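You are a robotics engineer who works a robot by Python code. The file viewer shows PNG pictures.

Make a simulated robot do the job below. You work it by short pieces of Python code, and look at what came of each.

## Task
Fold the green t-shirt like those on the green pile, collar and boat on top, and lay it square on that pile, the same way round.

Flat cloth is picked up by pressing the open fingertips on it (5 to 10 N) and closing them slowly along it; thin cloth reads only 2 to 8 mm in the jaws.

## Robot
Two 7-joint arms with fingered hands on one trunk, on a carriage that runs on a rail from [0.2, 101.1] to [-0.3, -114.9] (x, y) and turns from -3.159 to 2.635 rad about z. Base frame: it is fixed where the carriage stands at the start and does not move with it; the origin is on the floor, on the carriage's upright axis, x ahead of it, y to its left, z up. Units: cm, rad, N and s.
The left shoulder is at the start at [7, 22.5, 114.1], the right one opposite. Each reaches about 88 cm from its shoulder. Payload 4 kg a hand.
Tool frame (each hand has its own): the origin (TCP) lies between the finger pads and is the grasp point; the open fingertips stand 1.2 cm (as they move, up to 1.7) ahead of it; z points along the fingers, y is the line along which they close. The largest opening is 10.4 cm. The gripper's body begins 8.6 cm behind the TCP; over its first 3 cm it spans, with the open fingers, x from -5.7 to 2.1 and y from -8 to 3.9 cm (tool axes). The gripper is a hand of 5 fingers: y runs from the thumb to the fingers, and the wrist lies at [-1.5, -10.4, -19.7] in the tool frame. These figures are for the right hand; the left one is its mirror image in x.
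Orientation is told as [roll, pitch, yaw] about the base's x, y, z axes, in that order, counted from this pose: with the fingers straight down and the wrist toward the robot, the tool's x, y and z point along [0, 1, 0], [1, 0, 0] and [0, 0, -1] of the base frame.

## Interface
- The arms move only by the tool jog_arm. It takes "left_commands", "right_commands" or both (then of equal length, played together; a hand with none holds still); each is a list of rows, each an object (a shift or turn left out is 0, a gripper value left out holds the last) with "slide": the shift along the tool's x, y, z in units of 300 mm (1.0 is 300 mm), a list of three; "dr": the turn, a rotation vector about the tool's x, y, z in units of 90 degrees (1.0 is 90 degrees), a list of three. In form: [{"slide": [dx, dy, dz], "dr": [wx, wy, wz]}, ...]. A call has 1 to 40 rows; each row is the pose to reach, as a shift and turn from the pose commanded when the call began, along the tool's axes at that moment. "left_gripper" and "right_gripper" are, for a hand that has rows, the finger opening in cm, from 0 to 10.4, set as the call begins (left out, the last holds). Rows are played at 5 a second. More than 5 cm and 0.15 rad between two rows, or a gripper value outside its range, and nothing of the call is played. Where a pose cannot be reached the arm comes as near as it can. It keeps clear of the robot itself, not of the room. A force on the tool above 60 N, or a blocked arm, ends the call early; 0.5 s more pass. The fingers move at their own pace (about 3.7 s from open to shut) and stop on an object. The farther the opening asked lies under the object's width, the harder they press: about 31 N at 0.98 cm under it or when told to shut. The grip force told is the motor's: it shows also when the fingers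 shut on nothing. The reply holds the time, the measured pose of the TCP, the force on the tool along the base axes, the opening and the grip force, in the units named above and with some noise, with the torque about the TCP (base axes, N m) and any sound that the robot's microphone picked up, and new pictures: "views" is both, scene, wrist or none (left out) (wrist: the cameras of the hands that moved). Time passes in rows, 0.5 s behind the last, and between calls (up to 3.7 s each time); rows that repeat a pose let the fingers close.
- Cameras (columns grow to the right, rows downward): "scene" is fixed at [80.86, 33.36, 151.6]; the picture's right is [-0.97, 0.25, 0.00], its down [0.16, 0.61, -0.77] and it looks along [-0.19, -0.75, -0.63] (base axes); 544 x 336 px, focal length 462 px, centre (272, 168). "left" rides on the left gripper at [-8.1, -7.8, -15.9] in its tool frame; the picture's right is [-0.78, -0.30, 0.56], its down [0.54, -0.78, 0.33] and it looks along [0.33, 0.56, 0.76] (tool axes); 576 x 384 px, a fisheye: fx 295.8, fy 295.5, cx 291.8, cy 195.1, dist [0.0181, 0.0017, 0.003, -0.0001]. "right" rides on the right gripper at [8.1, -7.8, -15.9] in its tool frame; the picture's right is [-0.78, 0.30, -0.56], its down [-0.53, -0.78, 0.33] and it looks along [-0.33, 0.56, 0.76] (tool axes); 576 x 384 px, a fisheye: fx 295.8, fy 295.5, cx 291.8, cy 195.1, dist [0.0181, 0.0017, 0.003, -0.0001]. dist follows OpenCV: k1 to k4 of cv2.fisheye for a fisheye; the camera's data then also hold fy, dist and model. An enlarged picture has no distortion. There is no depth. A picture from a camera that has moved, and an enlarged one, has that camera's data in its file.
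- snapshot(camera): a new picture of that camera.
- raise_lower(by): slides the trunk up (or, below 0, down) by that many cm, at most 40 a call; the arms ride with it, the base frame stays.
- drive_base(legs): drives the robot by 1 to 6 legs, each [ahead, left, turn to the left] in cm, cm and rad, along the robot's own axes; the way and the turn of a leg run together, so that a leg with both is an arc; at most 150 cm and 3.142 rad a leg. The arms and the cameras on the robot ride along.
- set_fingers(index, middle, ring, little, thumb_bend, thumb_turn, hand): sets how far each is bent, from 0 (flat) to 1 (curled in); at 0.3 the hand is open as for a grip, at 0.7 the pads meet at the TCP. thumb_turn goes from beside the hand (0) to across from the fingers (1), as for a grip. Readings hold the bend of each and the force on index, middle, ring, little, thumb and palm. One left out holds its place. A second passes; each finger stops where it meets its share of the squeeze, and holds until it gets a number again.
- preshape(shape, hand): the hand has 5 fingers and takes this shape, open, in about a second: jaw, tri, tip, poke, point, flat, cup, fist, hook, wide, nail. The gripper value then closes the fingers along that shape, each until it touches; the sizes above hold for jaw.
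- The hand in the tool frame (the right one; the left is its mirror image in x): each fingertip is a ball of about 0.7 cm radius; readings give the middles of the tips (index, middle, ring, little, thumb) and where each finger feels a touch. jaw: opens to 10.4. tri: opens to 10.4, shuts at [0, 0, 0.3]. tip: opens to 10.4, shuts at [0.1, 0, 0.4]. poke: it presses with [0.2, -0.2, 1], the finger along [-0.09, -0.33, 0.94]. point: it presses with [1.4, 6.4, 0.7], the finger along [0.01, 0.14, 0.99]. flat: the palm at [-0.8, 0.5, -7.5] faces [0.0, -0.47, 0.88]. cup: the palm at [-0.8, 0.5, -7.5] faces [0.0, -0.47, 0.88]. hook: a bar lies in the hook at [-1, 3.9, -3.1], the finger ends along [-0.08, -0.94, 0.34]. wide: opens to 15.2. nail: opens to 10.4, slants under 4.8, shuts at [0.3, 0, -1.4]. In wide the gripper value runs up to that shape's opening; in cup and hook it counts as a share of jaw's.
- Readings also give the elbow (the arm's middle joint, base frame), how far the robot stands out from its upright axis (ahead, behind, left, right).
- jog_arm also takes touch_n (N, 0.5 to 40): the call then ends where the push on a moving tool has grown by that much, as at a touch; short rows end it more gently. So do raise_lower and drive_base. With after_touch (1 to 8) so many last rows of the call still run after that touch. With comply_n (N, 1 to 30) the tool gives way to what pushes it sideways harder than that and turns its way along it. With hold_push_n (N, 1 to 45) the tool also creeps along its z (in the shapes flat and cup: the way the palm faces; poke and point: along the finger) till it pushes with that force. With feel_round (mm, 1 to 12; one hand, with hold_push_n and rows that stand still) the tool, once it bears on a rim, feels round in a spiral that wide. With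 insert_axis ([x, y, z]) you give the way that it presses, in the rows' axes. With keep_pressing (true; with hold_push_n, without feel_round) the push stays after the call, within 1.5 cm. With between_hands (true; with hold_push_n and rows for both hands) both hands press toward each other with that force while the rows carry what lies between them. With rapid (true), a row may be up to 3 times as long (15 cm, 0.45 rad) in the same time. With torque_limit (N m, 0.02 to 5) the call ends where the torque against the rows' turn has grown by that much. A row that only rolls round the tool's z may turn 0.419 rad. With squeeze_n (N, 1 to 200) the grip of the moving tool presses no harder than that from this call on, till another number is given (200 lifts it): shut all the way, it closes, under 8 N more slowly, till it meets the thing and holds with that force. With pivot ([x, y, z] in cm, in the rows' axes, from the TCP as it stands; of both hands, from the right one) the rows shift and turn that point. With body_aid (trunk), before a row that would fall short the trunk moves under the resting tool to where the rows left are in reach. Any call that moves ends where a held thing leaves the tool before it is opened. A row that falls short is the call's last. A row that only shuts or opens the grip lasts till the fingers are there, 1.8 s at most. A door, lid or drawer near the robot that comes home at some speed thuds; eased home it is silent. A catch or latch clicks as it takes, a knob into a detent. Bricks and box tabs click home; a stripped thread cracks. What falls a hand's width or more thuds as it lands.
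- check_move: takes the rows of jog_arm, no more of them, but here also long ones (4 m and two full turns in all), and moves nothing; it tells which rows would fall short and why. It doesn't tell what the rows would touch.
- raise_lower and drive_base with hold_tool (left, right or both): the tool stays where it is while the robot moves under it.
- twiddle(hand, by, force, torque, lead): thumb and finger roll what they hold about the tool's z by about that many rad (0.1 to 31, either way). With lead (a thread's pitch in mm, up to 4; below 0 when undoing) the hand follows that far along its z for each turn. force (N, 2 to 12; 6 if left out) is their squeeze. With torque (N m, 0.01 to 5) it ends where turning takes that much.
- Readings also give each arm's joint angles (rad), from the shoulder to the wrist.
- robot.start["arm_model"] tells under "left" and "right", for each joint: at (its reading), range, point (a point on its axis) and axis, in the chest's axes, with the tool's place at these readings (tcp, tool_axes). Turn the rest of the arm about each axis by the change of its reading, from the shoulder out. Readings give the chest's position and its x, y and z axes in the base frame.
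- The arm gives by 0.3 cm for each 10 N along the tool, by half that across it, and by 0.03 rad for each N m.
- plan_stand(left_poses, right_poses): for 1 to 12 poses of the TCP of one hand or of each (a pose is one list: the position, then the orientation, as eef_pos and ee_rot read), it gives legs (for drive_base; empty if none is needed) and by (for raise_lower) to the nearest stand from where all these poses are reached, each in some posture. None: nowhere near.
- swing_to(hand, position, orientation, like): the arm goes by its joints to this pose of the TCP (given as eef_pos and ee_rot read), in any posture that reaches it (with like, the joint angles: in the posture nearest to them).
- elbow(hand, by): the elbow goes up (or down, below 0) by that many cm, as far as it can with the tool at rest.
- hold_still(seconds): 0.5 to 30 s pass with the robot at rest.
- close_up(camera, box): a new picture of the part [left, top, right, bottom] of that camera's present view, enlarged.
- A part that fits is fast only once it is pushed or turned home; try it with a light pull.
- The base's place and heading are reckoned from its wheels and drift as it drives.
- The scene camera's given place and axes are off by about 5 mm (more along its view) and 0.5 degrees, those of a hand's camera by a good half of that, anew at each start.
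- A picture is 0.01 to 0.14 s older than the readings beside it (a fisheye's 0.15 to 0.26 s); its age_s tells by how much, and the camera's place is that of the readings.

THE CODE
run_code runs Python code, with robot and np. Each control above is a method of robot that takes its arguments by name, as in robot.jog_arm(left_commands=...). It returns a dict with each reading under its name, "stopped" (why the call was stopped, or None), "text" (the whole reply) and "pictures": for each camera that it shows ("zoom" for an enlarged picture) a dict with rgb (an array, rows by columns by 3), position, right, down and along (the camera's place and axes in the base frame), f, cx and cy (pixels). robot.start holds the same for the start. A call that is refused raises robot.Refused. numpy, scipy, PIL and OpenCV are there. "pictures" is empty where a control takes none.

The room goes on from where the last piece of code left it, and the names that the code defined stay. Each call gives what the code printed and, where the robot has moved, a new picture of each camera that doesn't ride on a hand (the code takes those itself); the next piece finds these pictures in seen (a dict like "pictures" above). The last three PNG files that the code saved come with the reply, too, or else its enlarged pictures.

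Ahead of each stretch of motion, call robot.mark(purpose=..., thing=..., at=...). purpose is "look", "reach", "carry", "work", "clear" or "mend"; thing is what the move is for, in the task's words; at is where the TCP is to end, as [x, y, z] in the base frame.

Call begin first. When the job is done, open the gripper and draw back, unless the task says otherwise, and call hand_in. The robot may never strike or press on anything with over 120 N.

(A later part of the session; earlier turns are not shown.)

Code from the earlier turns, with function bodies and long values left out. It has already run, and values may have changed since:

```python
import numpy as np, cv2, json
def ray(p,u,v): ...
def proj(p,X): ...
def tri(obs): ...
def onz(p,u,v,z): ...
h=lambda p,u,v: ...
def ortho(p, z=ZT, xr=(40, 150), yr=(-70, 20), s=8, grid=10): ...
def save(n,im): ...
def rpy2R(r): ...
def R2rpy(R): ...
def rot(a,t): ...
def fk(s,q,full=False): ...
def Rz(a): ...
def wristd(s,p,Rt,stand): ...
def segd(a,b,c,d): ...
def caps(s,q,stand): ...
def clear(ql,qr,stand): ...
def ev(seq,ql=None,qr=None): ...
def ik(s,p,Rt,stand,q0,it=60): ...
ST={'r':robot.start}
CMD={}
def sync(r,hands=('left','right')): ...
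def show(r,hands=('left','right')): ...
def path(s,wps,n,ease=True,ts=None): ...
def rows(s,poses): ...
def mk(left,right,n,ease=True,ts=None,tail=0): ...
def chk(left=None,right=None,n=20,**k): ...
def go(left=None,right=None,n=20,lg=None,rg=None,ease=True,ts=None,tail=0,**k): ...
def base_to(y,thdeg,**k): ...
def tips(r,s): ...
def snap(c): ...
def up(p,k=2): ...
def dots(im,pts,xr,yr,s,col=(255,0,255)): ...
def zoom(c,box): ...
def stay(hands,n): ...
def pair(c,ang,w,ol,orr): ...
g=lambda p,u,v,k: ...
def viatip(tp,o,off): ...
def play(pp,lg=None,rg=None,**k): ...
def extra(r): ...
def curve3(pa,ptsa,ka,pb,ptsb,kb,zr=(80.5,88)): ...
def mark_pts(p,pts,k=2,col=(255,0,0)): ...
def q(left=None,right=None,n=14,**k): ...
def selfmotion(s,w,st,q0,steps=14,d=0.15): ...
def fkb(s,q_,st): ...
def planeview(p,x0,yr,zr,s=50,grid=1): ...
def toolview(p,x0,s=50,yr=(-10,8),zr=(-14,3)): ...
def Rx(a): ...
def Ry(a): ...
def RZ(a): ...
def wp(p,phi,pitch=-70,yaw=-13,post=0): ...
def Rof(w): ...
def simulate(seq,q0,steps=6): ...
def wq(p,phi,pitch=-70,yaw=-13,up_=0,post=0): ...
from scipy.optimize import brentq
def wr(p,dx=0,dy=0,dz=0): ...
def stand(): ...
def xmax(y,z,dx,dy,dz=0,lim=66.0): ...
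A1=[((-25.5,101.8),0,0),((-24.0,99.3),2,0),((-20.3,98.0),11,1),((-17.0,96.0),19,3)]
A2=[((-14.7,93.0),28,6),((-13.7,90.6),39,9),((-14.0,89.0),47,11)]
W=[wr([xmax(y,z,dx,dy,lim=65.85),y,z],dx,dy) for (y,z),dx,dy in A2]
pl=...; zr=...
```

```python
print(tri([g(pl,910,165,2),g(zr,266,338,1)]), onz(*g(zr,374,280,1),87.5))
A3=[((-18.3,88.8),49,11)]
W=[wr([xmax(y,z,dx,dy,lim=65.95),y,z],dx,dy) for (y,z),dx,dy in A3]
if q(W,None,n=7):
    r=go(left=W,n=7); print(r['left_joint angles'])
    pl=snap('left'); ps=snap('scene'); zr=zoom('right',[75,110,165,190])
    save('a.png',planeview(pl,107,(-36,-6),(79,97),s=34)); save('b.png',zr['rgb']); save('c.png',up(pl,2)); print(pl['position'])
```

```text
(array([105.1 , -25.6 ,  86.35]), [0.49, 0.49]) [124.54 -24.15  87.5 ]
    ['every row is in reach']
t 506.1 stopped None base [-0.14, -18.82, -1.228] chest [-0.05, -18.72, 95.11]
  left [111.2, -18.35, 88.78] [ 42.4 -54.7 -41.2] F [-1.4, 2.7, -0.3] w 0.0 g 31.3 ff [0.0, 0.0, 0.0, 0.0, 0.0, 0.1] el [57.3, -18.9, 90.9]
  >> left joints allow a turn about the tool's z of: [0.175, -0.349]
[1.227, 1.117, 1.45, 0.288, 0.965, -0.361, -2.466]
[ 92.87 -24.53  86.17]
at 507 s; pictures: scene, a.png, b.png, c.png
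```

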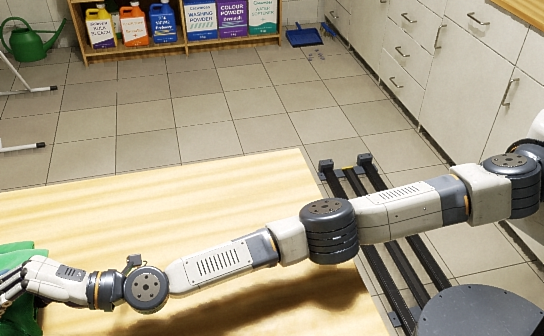

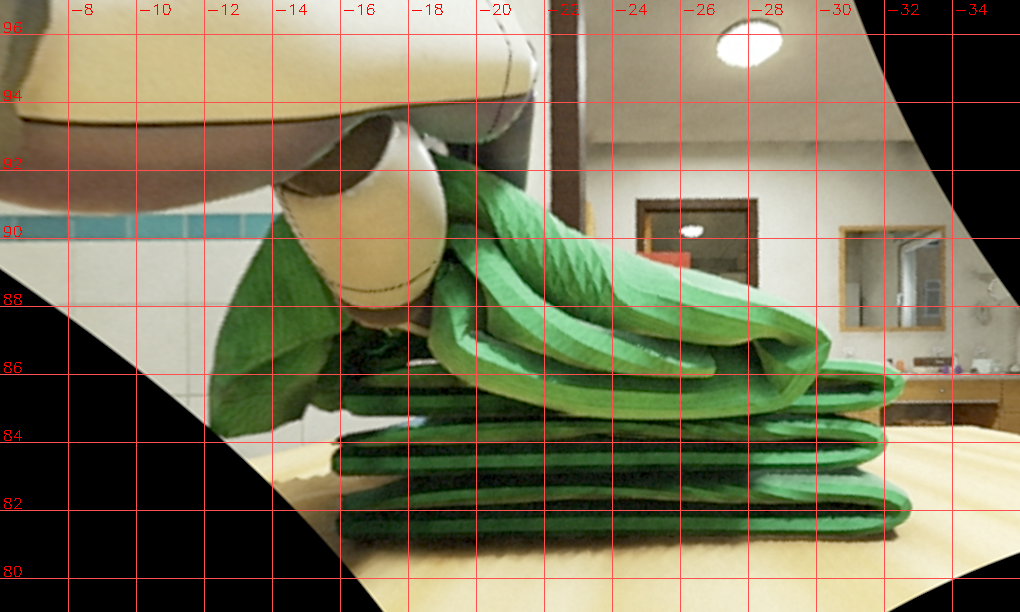

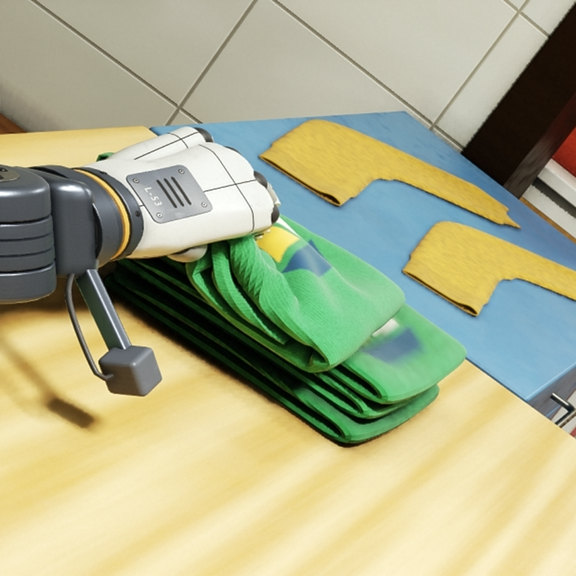

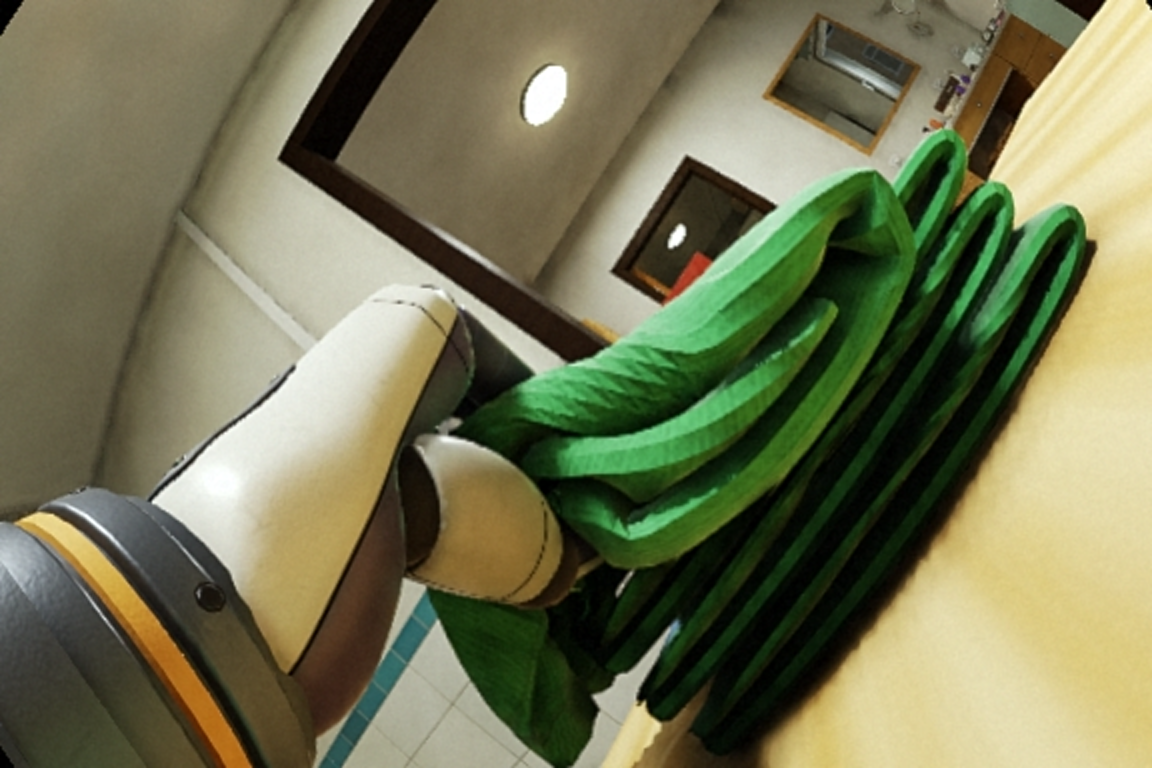

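```python
print('near',tri([g(pl,885,178,2),g(zr,330,362,1)]))
print('pile near',tri([g(pl,950,132,2),g(zr,406,402,1)]), tri([g(pl,1075,208,2),g(zr,352,443,1)]))
for z in [87,87.5,88]: print('far',onz(*g(zr,404,300,1),z))
print('pile far',onz(*g(zr,467,354,1),85.3))
save('a.png',ortho(zr,87.5,(98,135),(-42,-6),22,5))
save('b.png',zoom('scene',[0,225,110,335])['rgb'])
```

```text
near (array([106.28, -29.7 ,  87.06]), [0.57, 0.57])
pile near (array([110.86, -34.49,  85.96]), [0.28, 0.28]) (array([108.38, -33.55,  81.8 ]), [0.11, 0.11])
far [126.05 -26.64  87.  ]
far [124.83 -26.9   87.5 ]
far [123.6  -27.16  88.  ]
pile far [128.52 -32.98  85.3 ]
at 507 s; pictures: a.png, b.png
```

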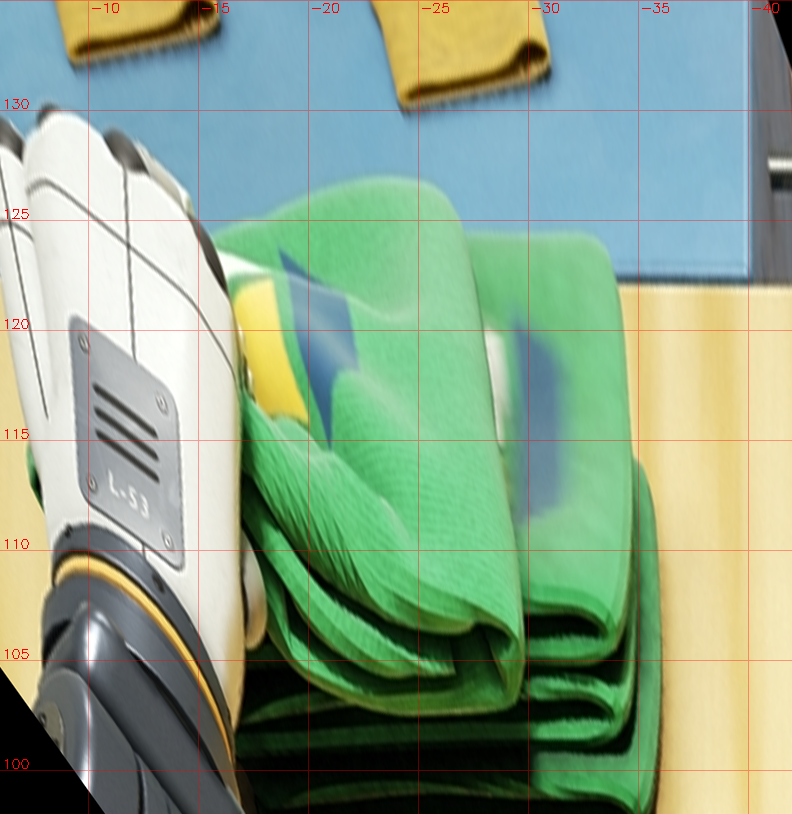

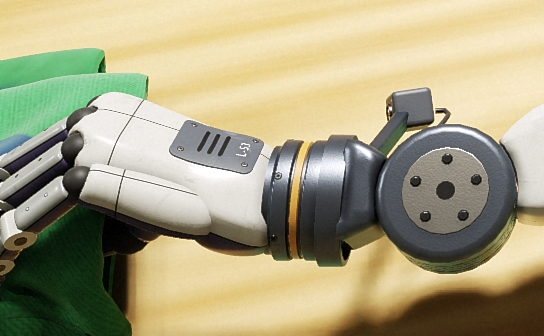

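```python
A3=[((-24.2,88.7),50,11)]
W=[wr([xmax(y,z,dx,dy,lim=65.95),y,z],dx,dy) for (y,z),dx,dy in A3]
if q(W,None,n=9):
    r=go(left=W,n=9); print(r['left_joint angles'])
    pl=snap('left'); ps=snap('scene'); zr=zoom('right',[75,110,165,190])
    save('a.png',zoom('scene',[0,215,120,335])['rgb']); save('b.png',zr['rgb']); save('c.png',up(pl,2)); print(pl['position'])
```

```text
['every row is in reach']
t 509.2 stopped None base [-0.14, -18.82, -1.228] chest [-0.06, -18.7, 95.11]
  left [111.15, -24.15, 88.65] [ 41.1 -55.1 -39.7] F [-1.3, 3.2, 0.2] w 0.0 g 30.8 ff [0.1, 0.0, 0.0, 0.0, 0.0, 0.0] el [57.0, -22.2, 91.0]
  >> left joints allow a turn about the tool's z of: [0.175, -0.175]
[1.293, 1.025, 1.45, 0.295, 1.08, -0.29, -2.644]
[ 92.86 -30.54  86.17]
at 510 s; pictures: scene, a.png, b.png, c.png
```

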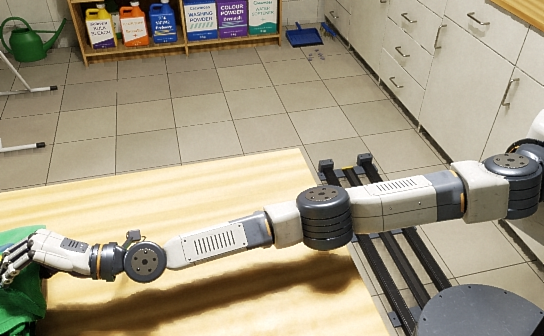

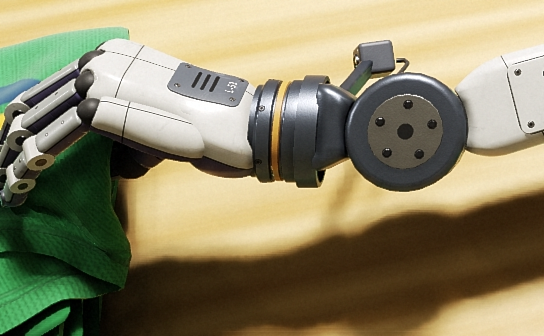

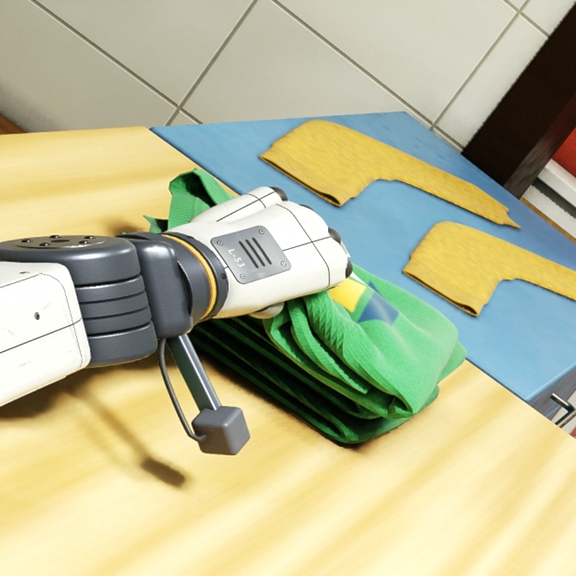

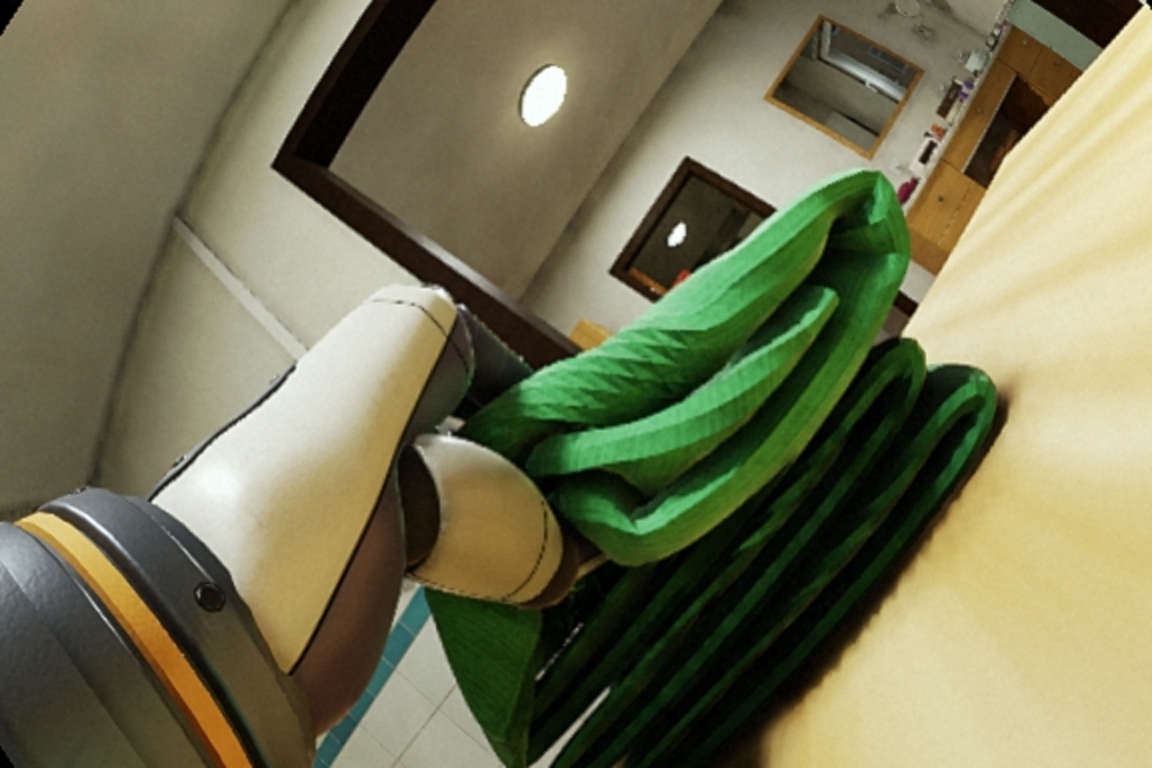

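```python
s_=stay(['left'],2); print(type(s_), {k:(type(v),len(v),type(v[0])) for k,v in s_.items()} if isinstance(s_,dict) else s_)
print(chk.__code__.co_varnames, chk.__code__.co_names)
print(tips(ST['r'],'left'))
from scipy.interpolate import PchipInterpolator as PI
n=24
tk=[0,3,9,16,22,24]
TT=PI(tk,[[111.0,-23.5,87.65],[110.95,-22.9,87.7],[110.8,-19.8,87.55],[110.3,-13.8,87.4],[109.2,-8.6,87.5],[108.9,-7.8,87.9]])
DY=PI([0,9,24],[11,5.5,5.5])
def exitrows():
    out=[]
    for i in range(1,n+1):
        op=min(4.5,max(0,(i*0.2-0.1)*2.8)); off=np.array([0,-(1.15+ (3.0-1.15)*op/4.5),0.35])
        Rm=Rof(wr([0,0,0],50,float(DY(i)))); p=TT(i)-Rm@off
        out.append((p,Rm))
    return out
EX=exitrows()
for p,Rm in EX[::3]+[EX[-1]]:
    print(np.round(p,1),round(wristd('left',p,Rm,stand()),2),'wrist',np.round(Rm@[1.5,-10.4,-19.7]+p,1),'cam',np.round(Rm@[-8.1,-7.8,-15.9]+p,1))
```

```text
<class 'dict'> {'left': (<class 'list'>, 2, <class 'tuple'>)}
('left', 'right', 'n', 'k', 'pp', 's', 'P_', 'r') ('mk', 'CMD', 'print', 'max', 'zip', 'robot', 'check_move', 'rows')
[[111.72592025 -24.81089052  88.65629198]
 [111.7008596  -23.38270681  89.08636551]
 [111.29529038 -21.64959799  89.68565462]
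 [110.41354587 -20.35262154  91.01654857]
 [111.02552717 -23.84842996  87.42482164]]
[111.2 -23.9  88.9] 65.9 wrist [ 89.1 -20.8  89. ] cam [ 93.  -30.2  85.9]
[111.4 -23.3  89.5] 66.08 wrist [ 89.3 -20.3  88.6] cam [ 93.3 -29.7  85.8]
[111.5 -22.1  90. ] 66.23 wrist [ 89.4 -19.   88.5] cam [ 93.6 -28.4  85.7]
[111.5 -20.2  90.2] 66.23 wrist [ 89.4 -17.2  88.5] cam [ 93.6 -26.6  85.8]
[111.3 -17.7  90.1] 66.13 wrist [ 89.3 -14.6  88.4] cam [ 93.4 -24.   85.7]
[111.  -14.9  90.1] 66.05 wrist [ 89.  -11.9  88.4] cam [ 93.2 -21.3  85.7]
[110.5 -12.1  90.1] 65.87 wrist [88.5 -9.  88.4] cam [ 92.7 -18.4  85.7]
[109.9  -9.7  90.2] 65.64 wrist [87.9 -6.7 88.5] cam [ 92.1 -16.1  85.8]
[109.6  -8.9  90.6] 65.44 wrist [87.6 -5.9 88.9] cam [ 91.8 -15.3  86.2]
at 510 s; pictures: none, as the robot has not moved
```

```python
TT=PI(tk,[[110.95,-23.7,87.45],[110.7,-23.0,87.5],[110.3,-19.8,87.45],[109.9,-13.8,87.4],[109.1,-8.6,87.5],[108.9,-7.8,87.9]])
EX=exitrows()
print([round(wristd('left',p,Rm,stand()),1) for p,Rm in EX])
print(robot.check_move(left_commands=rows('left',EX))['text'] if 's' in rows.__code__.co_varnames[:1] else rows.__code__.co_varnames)
```

```text
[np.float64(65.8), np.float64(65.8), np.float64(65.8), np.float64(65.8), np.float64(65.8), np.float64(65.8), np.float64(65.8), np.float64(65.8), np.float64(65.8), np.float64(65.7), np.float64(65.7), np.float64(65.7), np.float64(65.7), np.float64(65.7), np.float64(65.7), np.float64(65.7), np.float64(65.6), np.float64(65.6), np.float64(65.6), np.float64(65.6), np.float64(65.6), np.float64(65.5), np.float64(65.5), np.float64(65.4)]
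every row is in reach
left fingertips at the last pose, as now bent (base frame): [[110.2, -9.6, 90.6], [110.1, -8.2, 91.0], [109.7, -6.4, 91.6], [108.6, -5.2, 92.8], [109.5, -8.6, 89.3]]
at 510 s; pictures: scene
```

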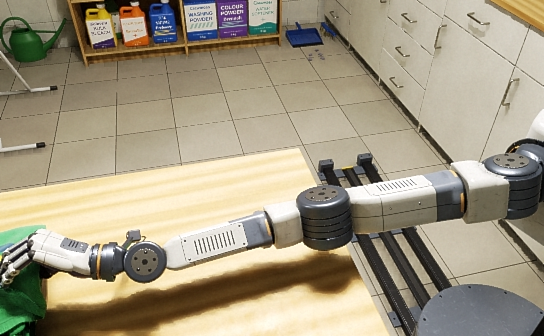

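```python
robot.mark(purpose='clear',thing='green t-shirt',at=[float(v) for v in EX[-1][0]])
r=play({'left':EX[:12]},lg=4.5); print(tips(r,'left')[4]); print(r['left_joint angles'])
pl=snap('left'); ps=snap('scene'); zr=zoom('right',[75,110,165,190])
save('a.png',zoom('scene',[0,215,120,335])['rgb']); save('b.png',zr['rgb']); save('c.png',up(pl,2)); print(pl['position'])
```

```text
t 513.0 stopped None base [-0.14, -18.82, -1.228] chest [-0.04, -18.72, 95.11]
  left [110.78, -18.54, 90.03] [ 47.9 -59.  -45.7] F [-1.3, 2.1, -1.0] w 4.51 g 0.0 ff [0.0, 0.0, 0.0, 0.0, 0.0, 0.0] el [57.0, -20.4, 89.8]
  >> left joints allow a turn about the tool's z of: [0.349, -0.349]
[109.94589737 -17.40316041  87.22913075]
[1.19, 1.065, 1.477, 0.382, 1.11, -0.435, -2.58]
[ 92.78 -24.84  85.85]
at 513 s; pictures: scene, a.png, b.png, c.png
```

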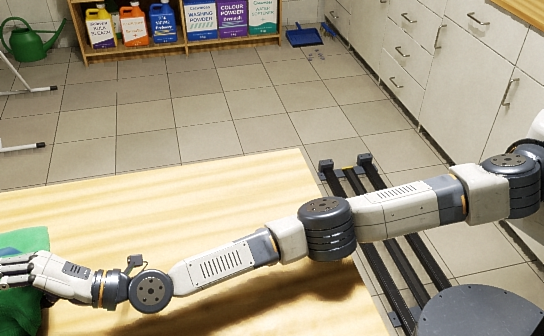

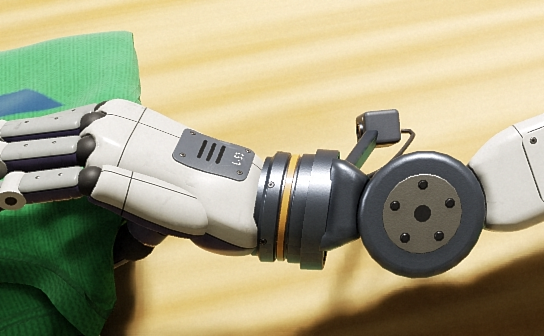

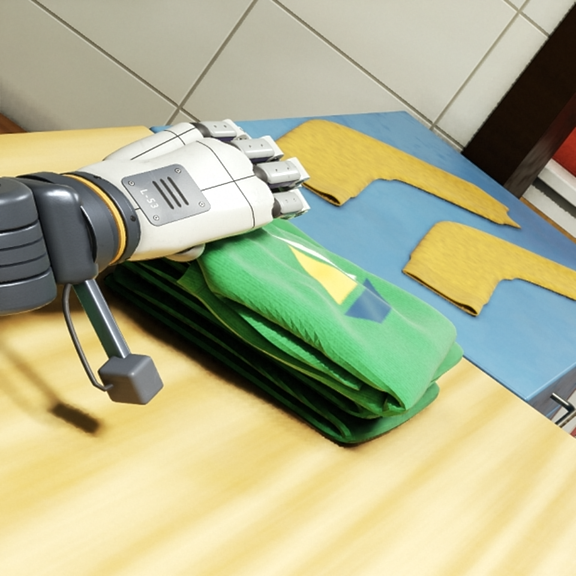

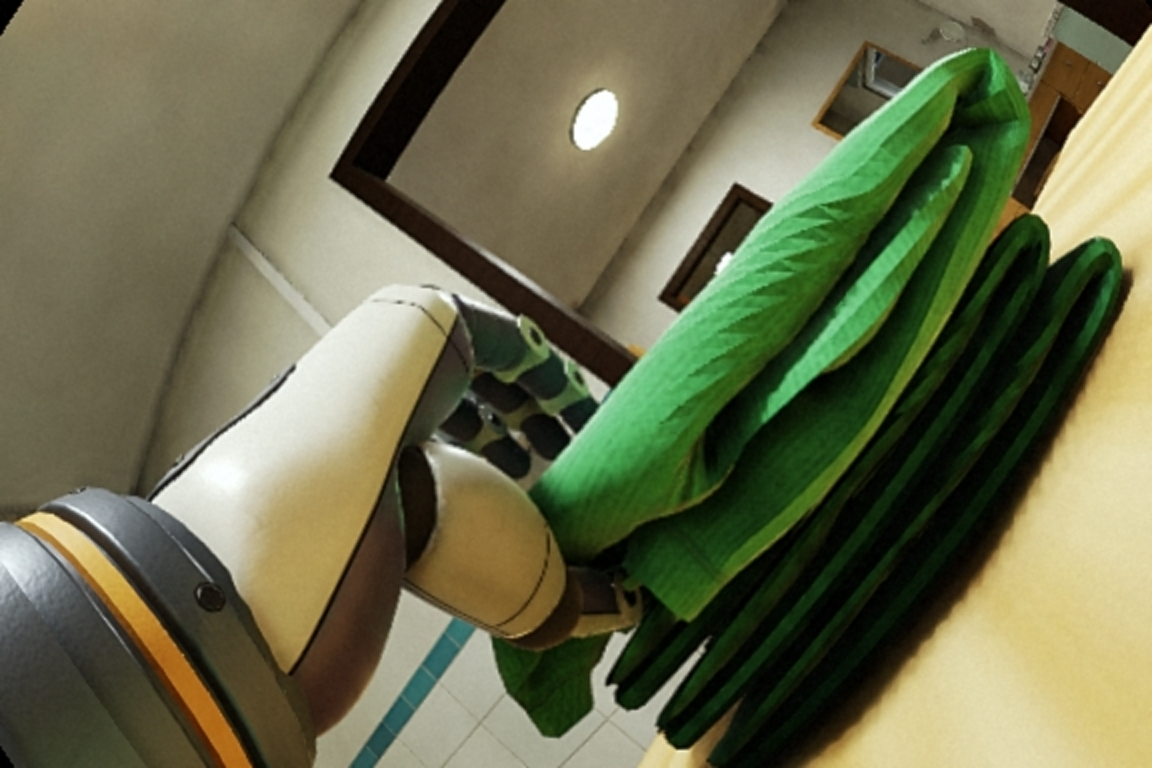

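```python
def tow(pR): return [float(v) for v in pR[0]]+[float(v) for v in np.degrees(R2rpy(pR[1]))]
def xm(y,z,o,lim=65.5):
    Rm=rpy2R(np.radians(o)); return brentq(lambda x: wristd('left',np.array([x,y,z]),Rm,stand())-lim,85,120)
W=[tow(EX[15]),tow(EX[19]),tow(EX[23])]
print(np.round(W[-1],1))
for (y,z),o in [((-7.5,96),(30,-54,-28)),((-12,102),(10,-42,-10)),((-18,104),(0,-30,0))]:
    W.append([xm(y,z,o),y,z,*o])
print(np.round(W,1))
Rm=Rof(W[-1]); print('wrist',np.round(Rm@[1.5,-10.4,-19.7]+W[-1][:3],1),'cam',np.round(Rm@[-8.1,-7.8,-15.9]+W[-1][:3],1))
if q(W,None,n=24):
    r=go(left=W,n=24); print(r['left_joint angles'])
    pl=snap('left'); ps=snap('scene'); zr=zoom('right',[75,110,165,190])
    save('a.png',zoom('scene',[0,215,120,335])['rgb']); save('b.png',zr['rgb']); save('c.png',up(pl,2)); print(pl['position'])
```

```text
[109.6  -8.9  90.6  48.3 -59.3 -45.9]
[[110.6 -14.9  90.1  48.3 -59.3 -45.9]
 [110.1 -11.2  90.1  48.3 -59.3 -45.9]
 [109.6  -8.9  90.6  48.3 -59.3 -45.9]
 [109.9  -7.5  96.   30.  -54.  -28. ]
 [107.9 -12.  102.   10.  -42.  -10. ]
 [104.5 -18.  104.    0.  -30.    0. ]]
wrist [ 85.7 -16.5 115.9] cam [ 89.8 -26.1 113.9]
    ['every row is in reach']
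t 518.9 stopped None base [-0.14, -18.82, -1.228] chest [-0.04, -18.72, 95.06]
  left [104.47, -18.03, 103.93] [  0.1 -30.1  -0.2] F [-0.3, 0.9, -0.6] w 4.48 g 0.1 ff [0.1, 0.0, 0.0, 0.0, 0.0, 0.1] el [56.7, -20.3, 102.3]
  >> left joints allow a turn about the tool's z of: [0.175, -0.524]
[1.943, 1.086, 0.363, 0.414, -0.574, -0.894, -0.208]
[ 89.65 -26.1  113.89]
at 519 s; pictures: scene, a.png, b.png, c.png
```

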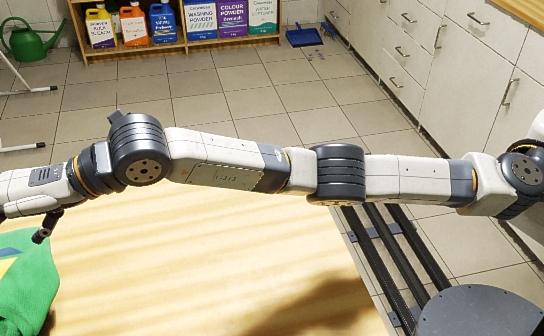

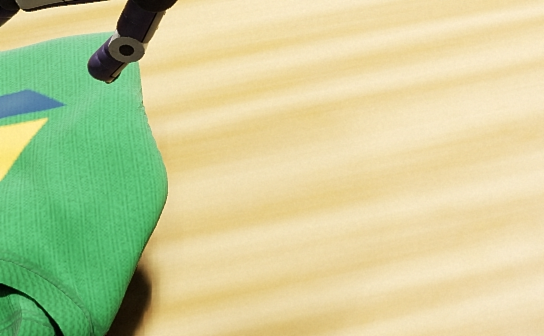

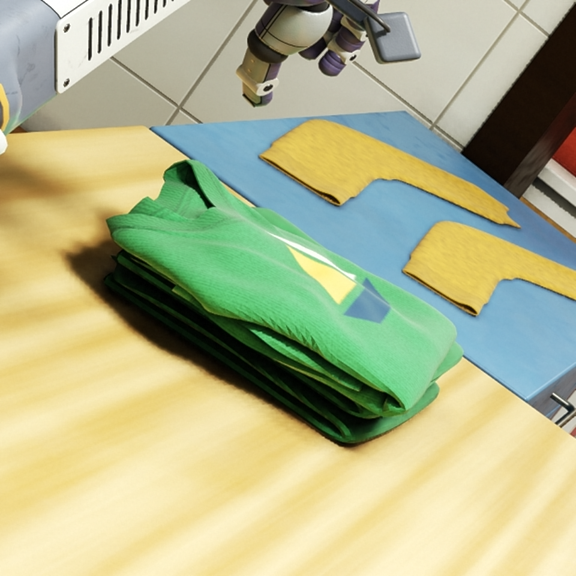

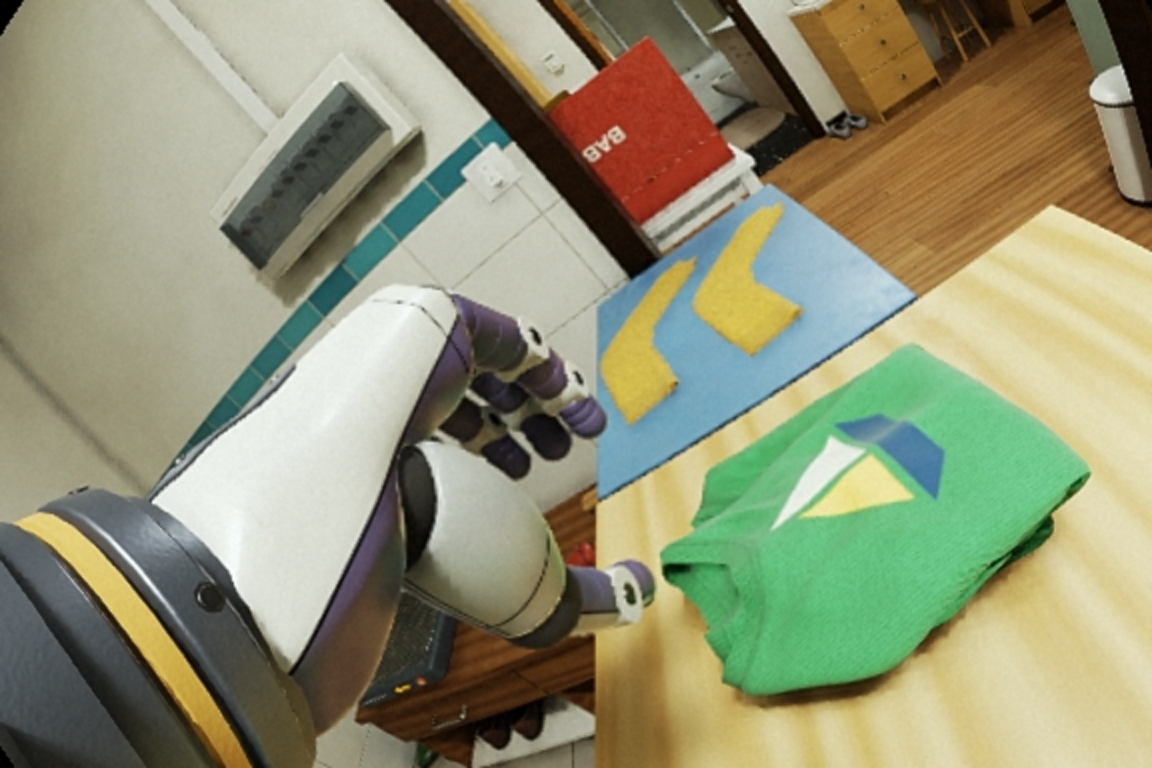

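```python
zl=zoom('left',[320,150,560,370])
save('a.png',zl['rgb'])
save('b.png',ortho(zl,87.8,(98,135),(-42,-4),22,5))
save('c.png',ortho(zr,87.8,(98,135),(-42,-4),22,5))
print('fold near',tri([g(pl,1089,474,2),g(zr,407,410,1)]))
print('fold far',tri([g(pl,915,345,2),g(zr,455,330,1)]))
print('collar far',tri([g(pl,662,555,2),g(zr,188,160,1)]))
print('collar near',tri([g(pl,724,682,2),g(zr,108,219,1)]))
print('sail tip',tri([g(pl,772,529,2),g(zr,262,229,1)]))
print('yellow corner',tri([g(pl,914,498,2),g(zr,338,304,1)]))
print('hull near',tri([g(pl,936,498,2),g(zr,343,314,1)]))
```

```text
fold near (array([106.67, -35.54,  87.74]), [0.08, 0.08])
fold far (array([120.23, -32.52,  90.  ]), [0.18, 0.18])
collar far (array([115.85, -11.67,  89.98]), [0.55, 0.55])
collar near (array([107.67, -12.75,  86.13]), [0.5, 0.5])
sail tip (array([112.53, -19.32,  90.5 ]), [0.46, 0.46])
yellow corner (array([109.31, -27.01,  90.52]), [0.24, 0.24])
hull near (array([108.59, -27.9 ,  90.44]), [0.29, 0.29])
at 519 s; pictures: a.png, b.png, c.png
```

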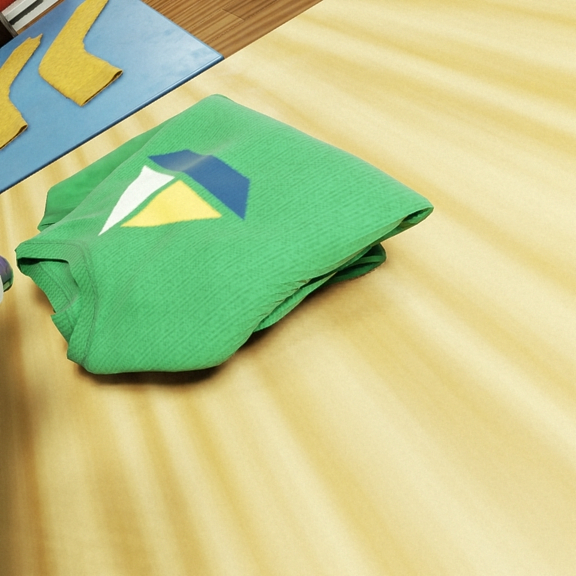

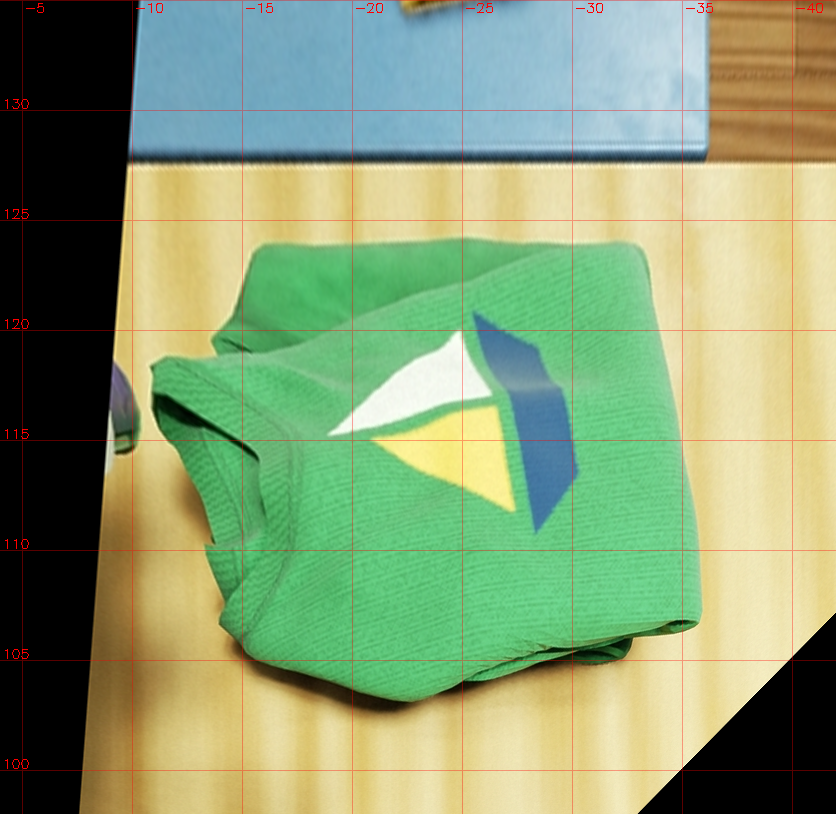

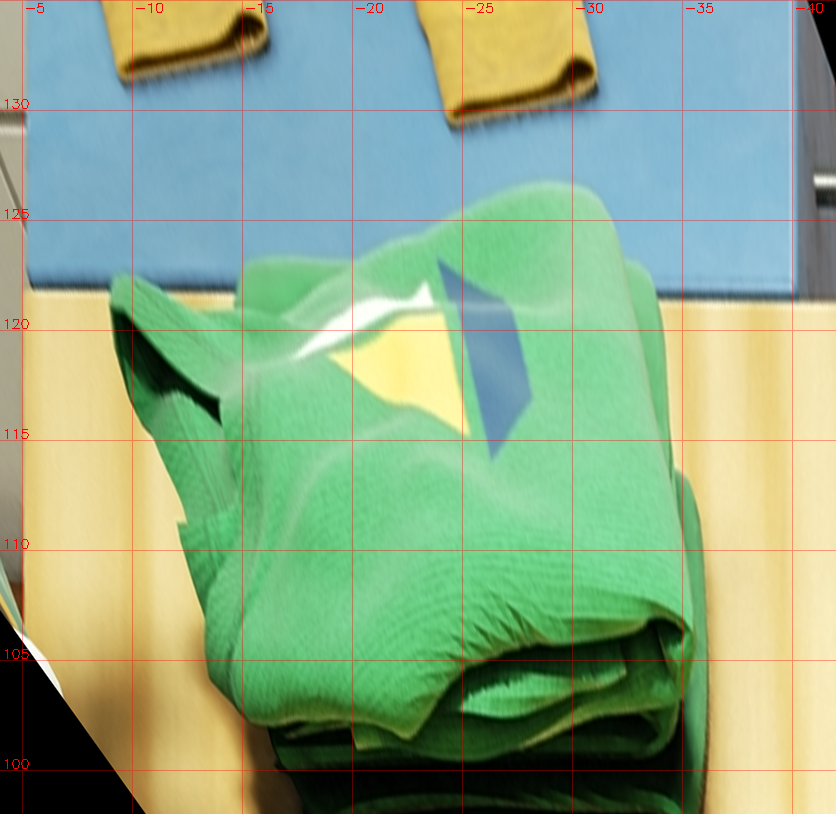

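```python
robot.mark(purpose='reach',thing='green t-shirt',at=[102,-22,88])
keep=CMD['left']
r=robot.set_fingers(index=0.13,middle=0.15,ring=0.13,little=0.05,thumb_bend=0.1,thumb_turn=0.1,hand='left'); sync(r); CMD['left']=keep
print(r['left_shape'],r['left_bend'],r['left_fingertips'])
FT=np.array(r['left_fingertips'])
for pitch in [-28,-33,-38,-43]:
    Rm=rpy2R(np.radians([0,pitch,0])); t=(FT-FT[1])@Rm.T
    print(pitch,np.round(t,1).tolist(),'wrist',np.round(Rm@(np.array([1.5,-10.4,-19.7])-FT[1]),1),'cam',np.round(Rm@(np.array([-8.1,-7.8,-15.9])-FT[1]),1),'palm',np.round(Rm@(np.array([0.8,0.5,-7.5])-FT[1]),1))
pl=snap('left'); zr2=zoom('right',[75,75,175,185]); save('a.png',up(pl,2)); save('b.png',zr2['rgb'])
```

```text
fingers [0.13, 0.17, 0.15, 0.1, 0.11, 0.62] [[-0.83, 8.03, -0.89], [1.11, 8.25, -0.24], [3.02, 8.03, -0.88], [5.02, 7.03, -2.93], [-5.32, -7.42, -1.7]]
-28 [[-0.5, -1.9, 0.5], [0.0, 0.0, 0.0], [-0.5, 1.9, 0.5], [-2.3, 3.9, 1.8], [-14.5, -6.4, -6.1]] wrist [-25.6   0.4   8.4] cam [-21.5  -9.2   6.3] palm [-10.3  -0.3   2.8]
-33 [[-0.5, -1.9, 0.4], [0.0, 0.0, 0.0], [-0.5, 1.9, 0.4], [-2.5, 3.9, 1.6], [-13.9, -6.4, -7.3]] wrist [-26.2   0.4   6.2] cam [-22.   -9.2   4.4] palm [-10.5  -0.3   1.9]
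-38 [[-0.6, -1.9, 0.4], [0.0, 0.0, 0.0], [-0.6, 1.9, 0.4], [-2.6, 3.9, 1.4], [-13.2, -6.4, -8.5]] wrist [-26.7   0.4   3.9] cam [-22.3  -9.2   2.5] palm [-10.6  -0.3   0.9]
-43 [[-0.6, -1.9, 0.3], [0.0, 0.0, 0.0], [-0.6, 1.9, 0.3], [-2.7, 3.9, 1.1], [-12.5, -6.4, -9.6]] wrist [-26.9   0.4   1.5] cam [-22.4  -9.2   0.5] palm [-10.6  -0.3   0. ]
at 520 s; pictures: scene, a.png, b.png
```

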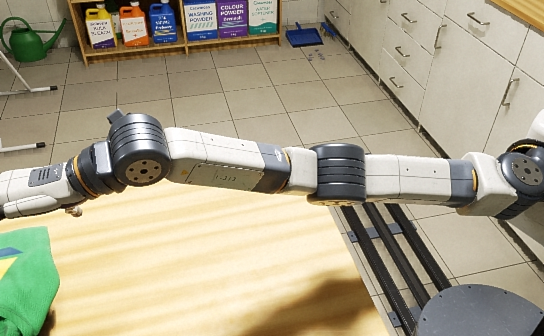

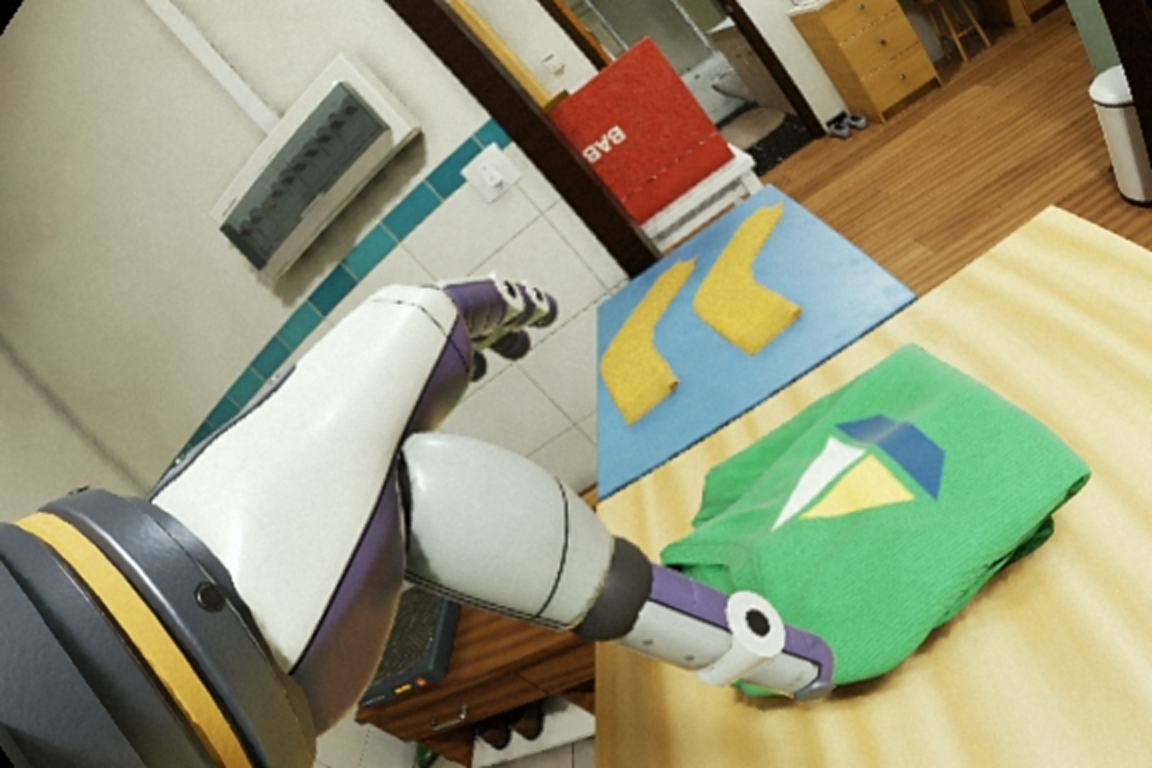

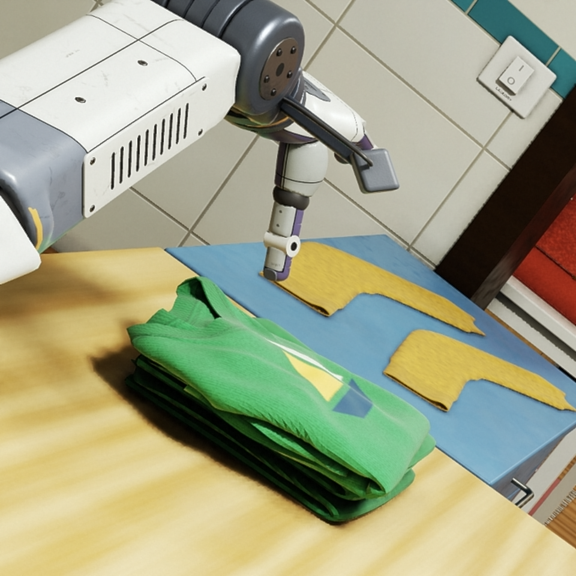

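```python
r=robot.snapshot(camera='left'); print([k for k in r.keys()])
pl=list(r['pictures'].values())[0]; save('a.png',up(pl,2))
print(robot.check_move(left_commands=[{'slide':[0,0,0]}])['text'])
```

```text
['stopped', 'text', 'taken', 'pictures']
every row is in reach
left fingertips at the last pose, as now bent (base frame): [[111.0, -18.9, 108.7], [111.5, -16.9, 108.2], [111.0, -15.0, 108.7], [109.1, -13.0, 110.0], [97.2, -23.3, 101.7]]
at 520 s; pictures: scene, a.png
```

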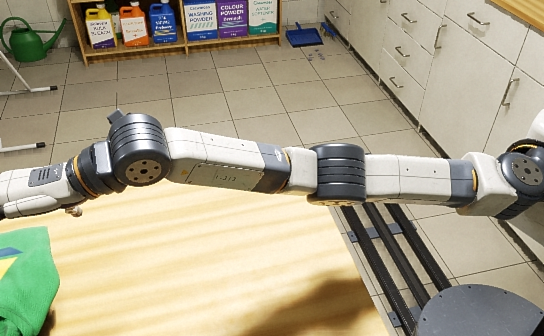

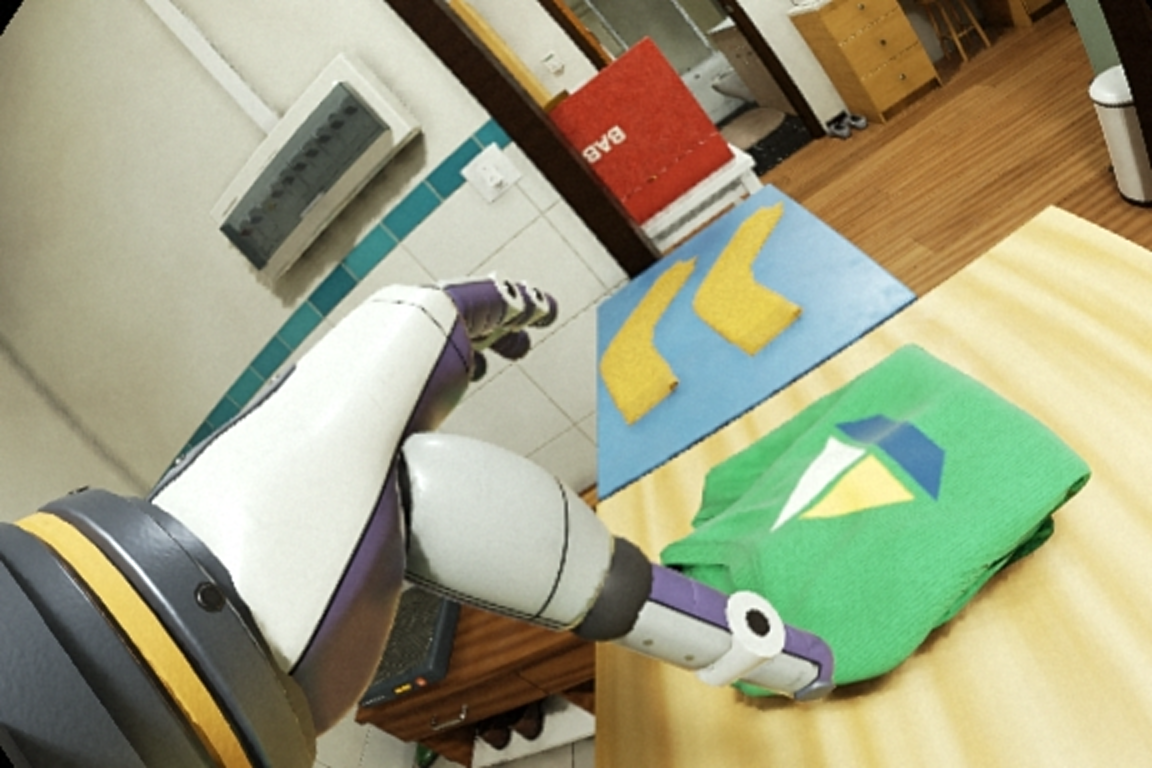

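```python
keep=CMD['left']
r=robot.preshape(shape='flat',hand='left'); sync(r); CMD['left']=keep
print(r['left_shape'],r['left_bend'],r['left_fingertips'])
print(robot.check_move(left_commands=[{'slide':[0,0,0]}])['text'])
FT=np.array(r['left_fingertips'])
for pitch in [-14,-18,-22,-26,-30]:
    Rm=rpy2R(np.radians([0,pitch,0])); t=(FT-FT[1])@Rm.T
    print(pitch,np.round(t,1).tolist(),'wrist',np.round(Rm@(np.array([1.5,-10.4,-19.7])-FT[1]),1),'cam',np.round(Rm@(np.array([-8.1,-7.8,-15.9])-FT[1]),1),'palm',np.round(Rm@(np.array([0.8,0.5,-7.5])-FT[1]),1))
pl=snap('left'); zr2=zoom('right',[75,75,175,185]); save('a.png',up(pl,2)); save('b.png',zr2['rgb'])
```

```text
flat [0.01, 0.0, 0.01, 0.02, 0.34, 0.16] [[-1.11, 9.45, -2.23], [1.1, 10.62, -1.89], [3.31, 9.59, -2.16], [5.38, 7.42, -3.39], [-4.81, 5.22, -4.53]]
every row is in reach
left fingertips at the last pose, as now bent (base frame): [[111.6, -19.1, 110.6], [112.7, -16.9, 110.9], [111.7, -14.7, 110.6], [109.2, -12.6, 110.6], [106.7, -22.8, 110.5]]
-14 [[-1.2, -2.2, 0.0], [0.0, 0.0, 0.0], [-1.1, 2.2, 0.0], [-3.5, 4.3, 0.7], [-5.9, -5.9, 1.3]] wrist [-24.7   0.4  12.2] cam [-21.3  -9.2   9.1] palm [-11.2  -0.3   3. ]
-18 [[-1.2, -2.2, -0.0], [0.0, 0.0, 0.0], [-1.1, 2.2, -0.1], [-3.5, 4.3, 0.4], [-6.0, -5.9, 0.8]] wrist [-25.5   0.4  10.4] cam [-21.8  -9.2   7.6] palm [-11.4  -0.3   2.2]
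-22 [[-1.2, -2.2, -0.1], [0.0, 0.0, 0.0], [-1.1, 2.2, -0.1], [-3.5, 4.3, 0.2], [-6.0, -5.9, 0.4]] wrist [-26.2   0.4   8.6] cam [-22.3  -9.2   6.1] palm [-11.5  -0.3   1.4]
-26 [[-1.2, -2.2, -0.2], [0.0, 0.0, 0.0], [-1.0, 2.2, -0.2], [-3.5, 4.3, -0.1], [-6.0, -5.9, 0.0]] wrist [-26.7   0.4   6.8] cam [-22.7  -9.2   4.5] palm [-11.6  -0.3   0.6]
-30 [[-1.2, -2.2, -0.3], [0.0, 0.0, 0.0], [-1.0, 2.2, -0.3], [-3.5, 4.3, -0.3], [-6.0, -5.9, -0.4]] wrist [-27.1   0.4   4.9] cam [-23.   -9.2   2.9] palm [-11.6  -0.3  -0.2]
at 521 s; pictures: scene, a.png, b.png
```

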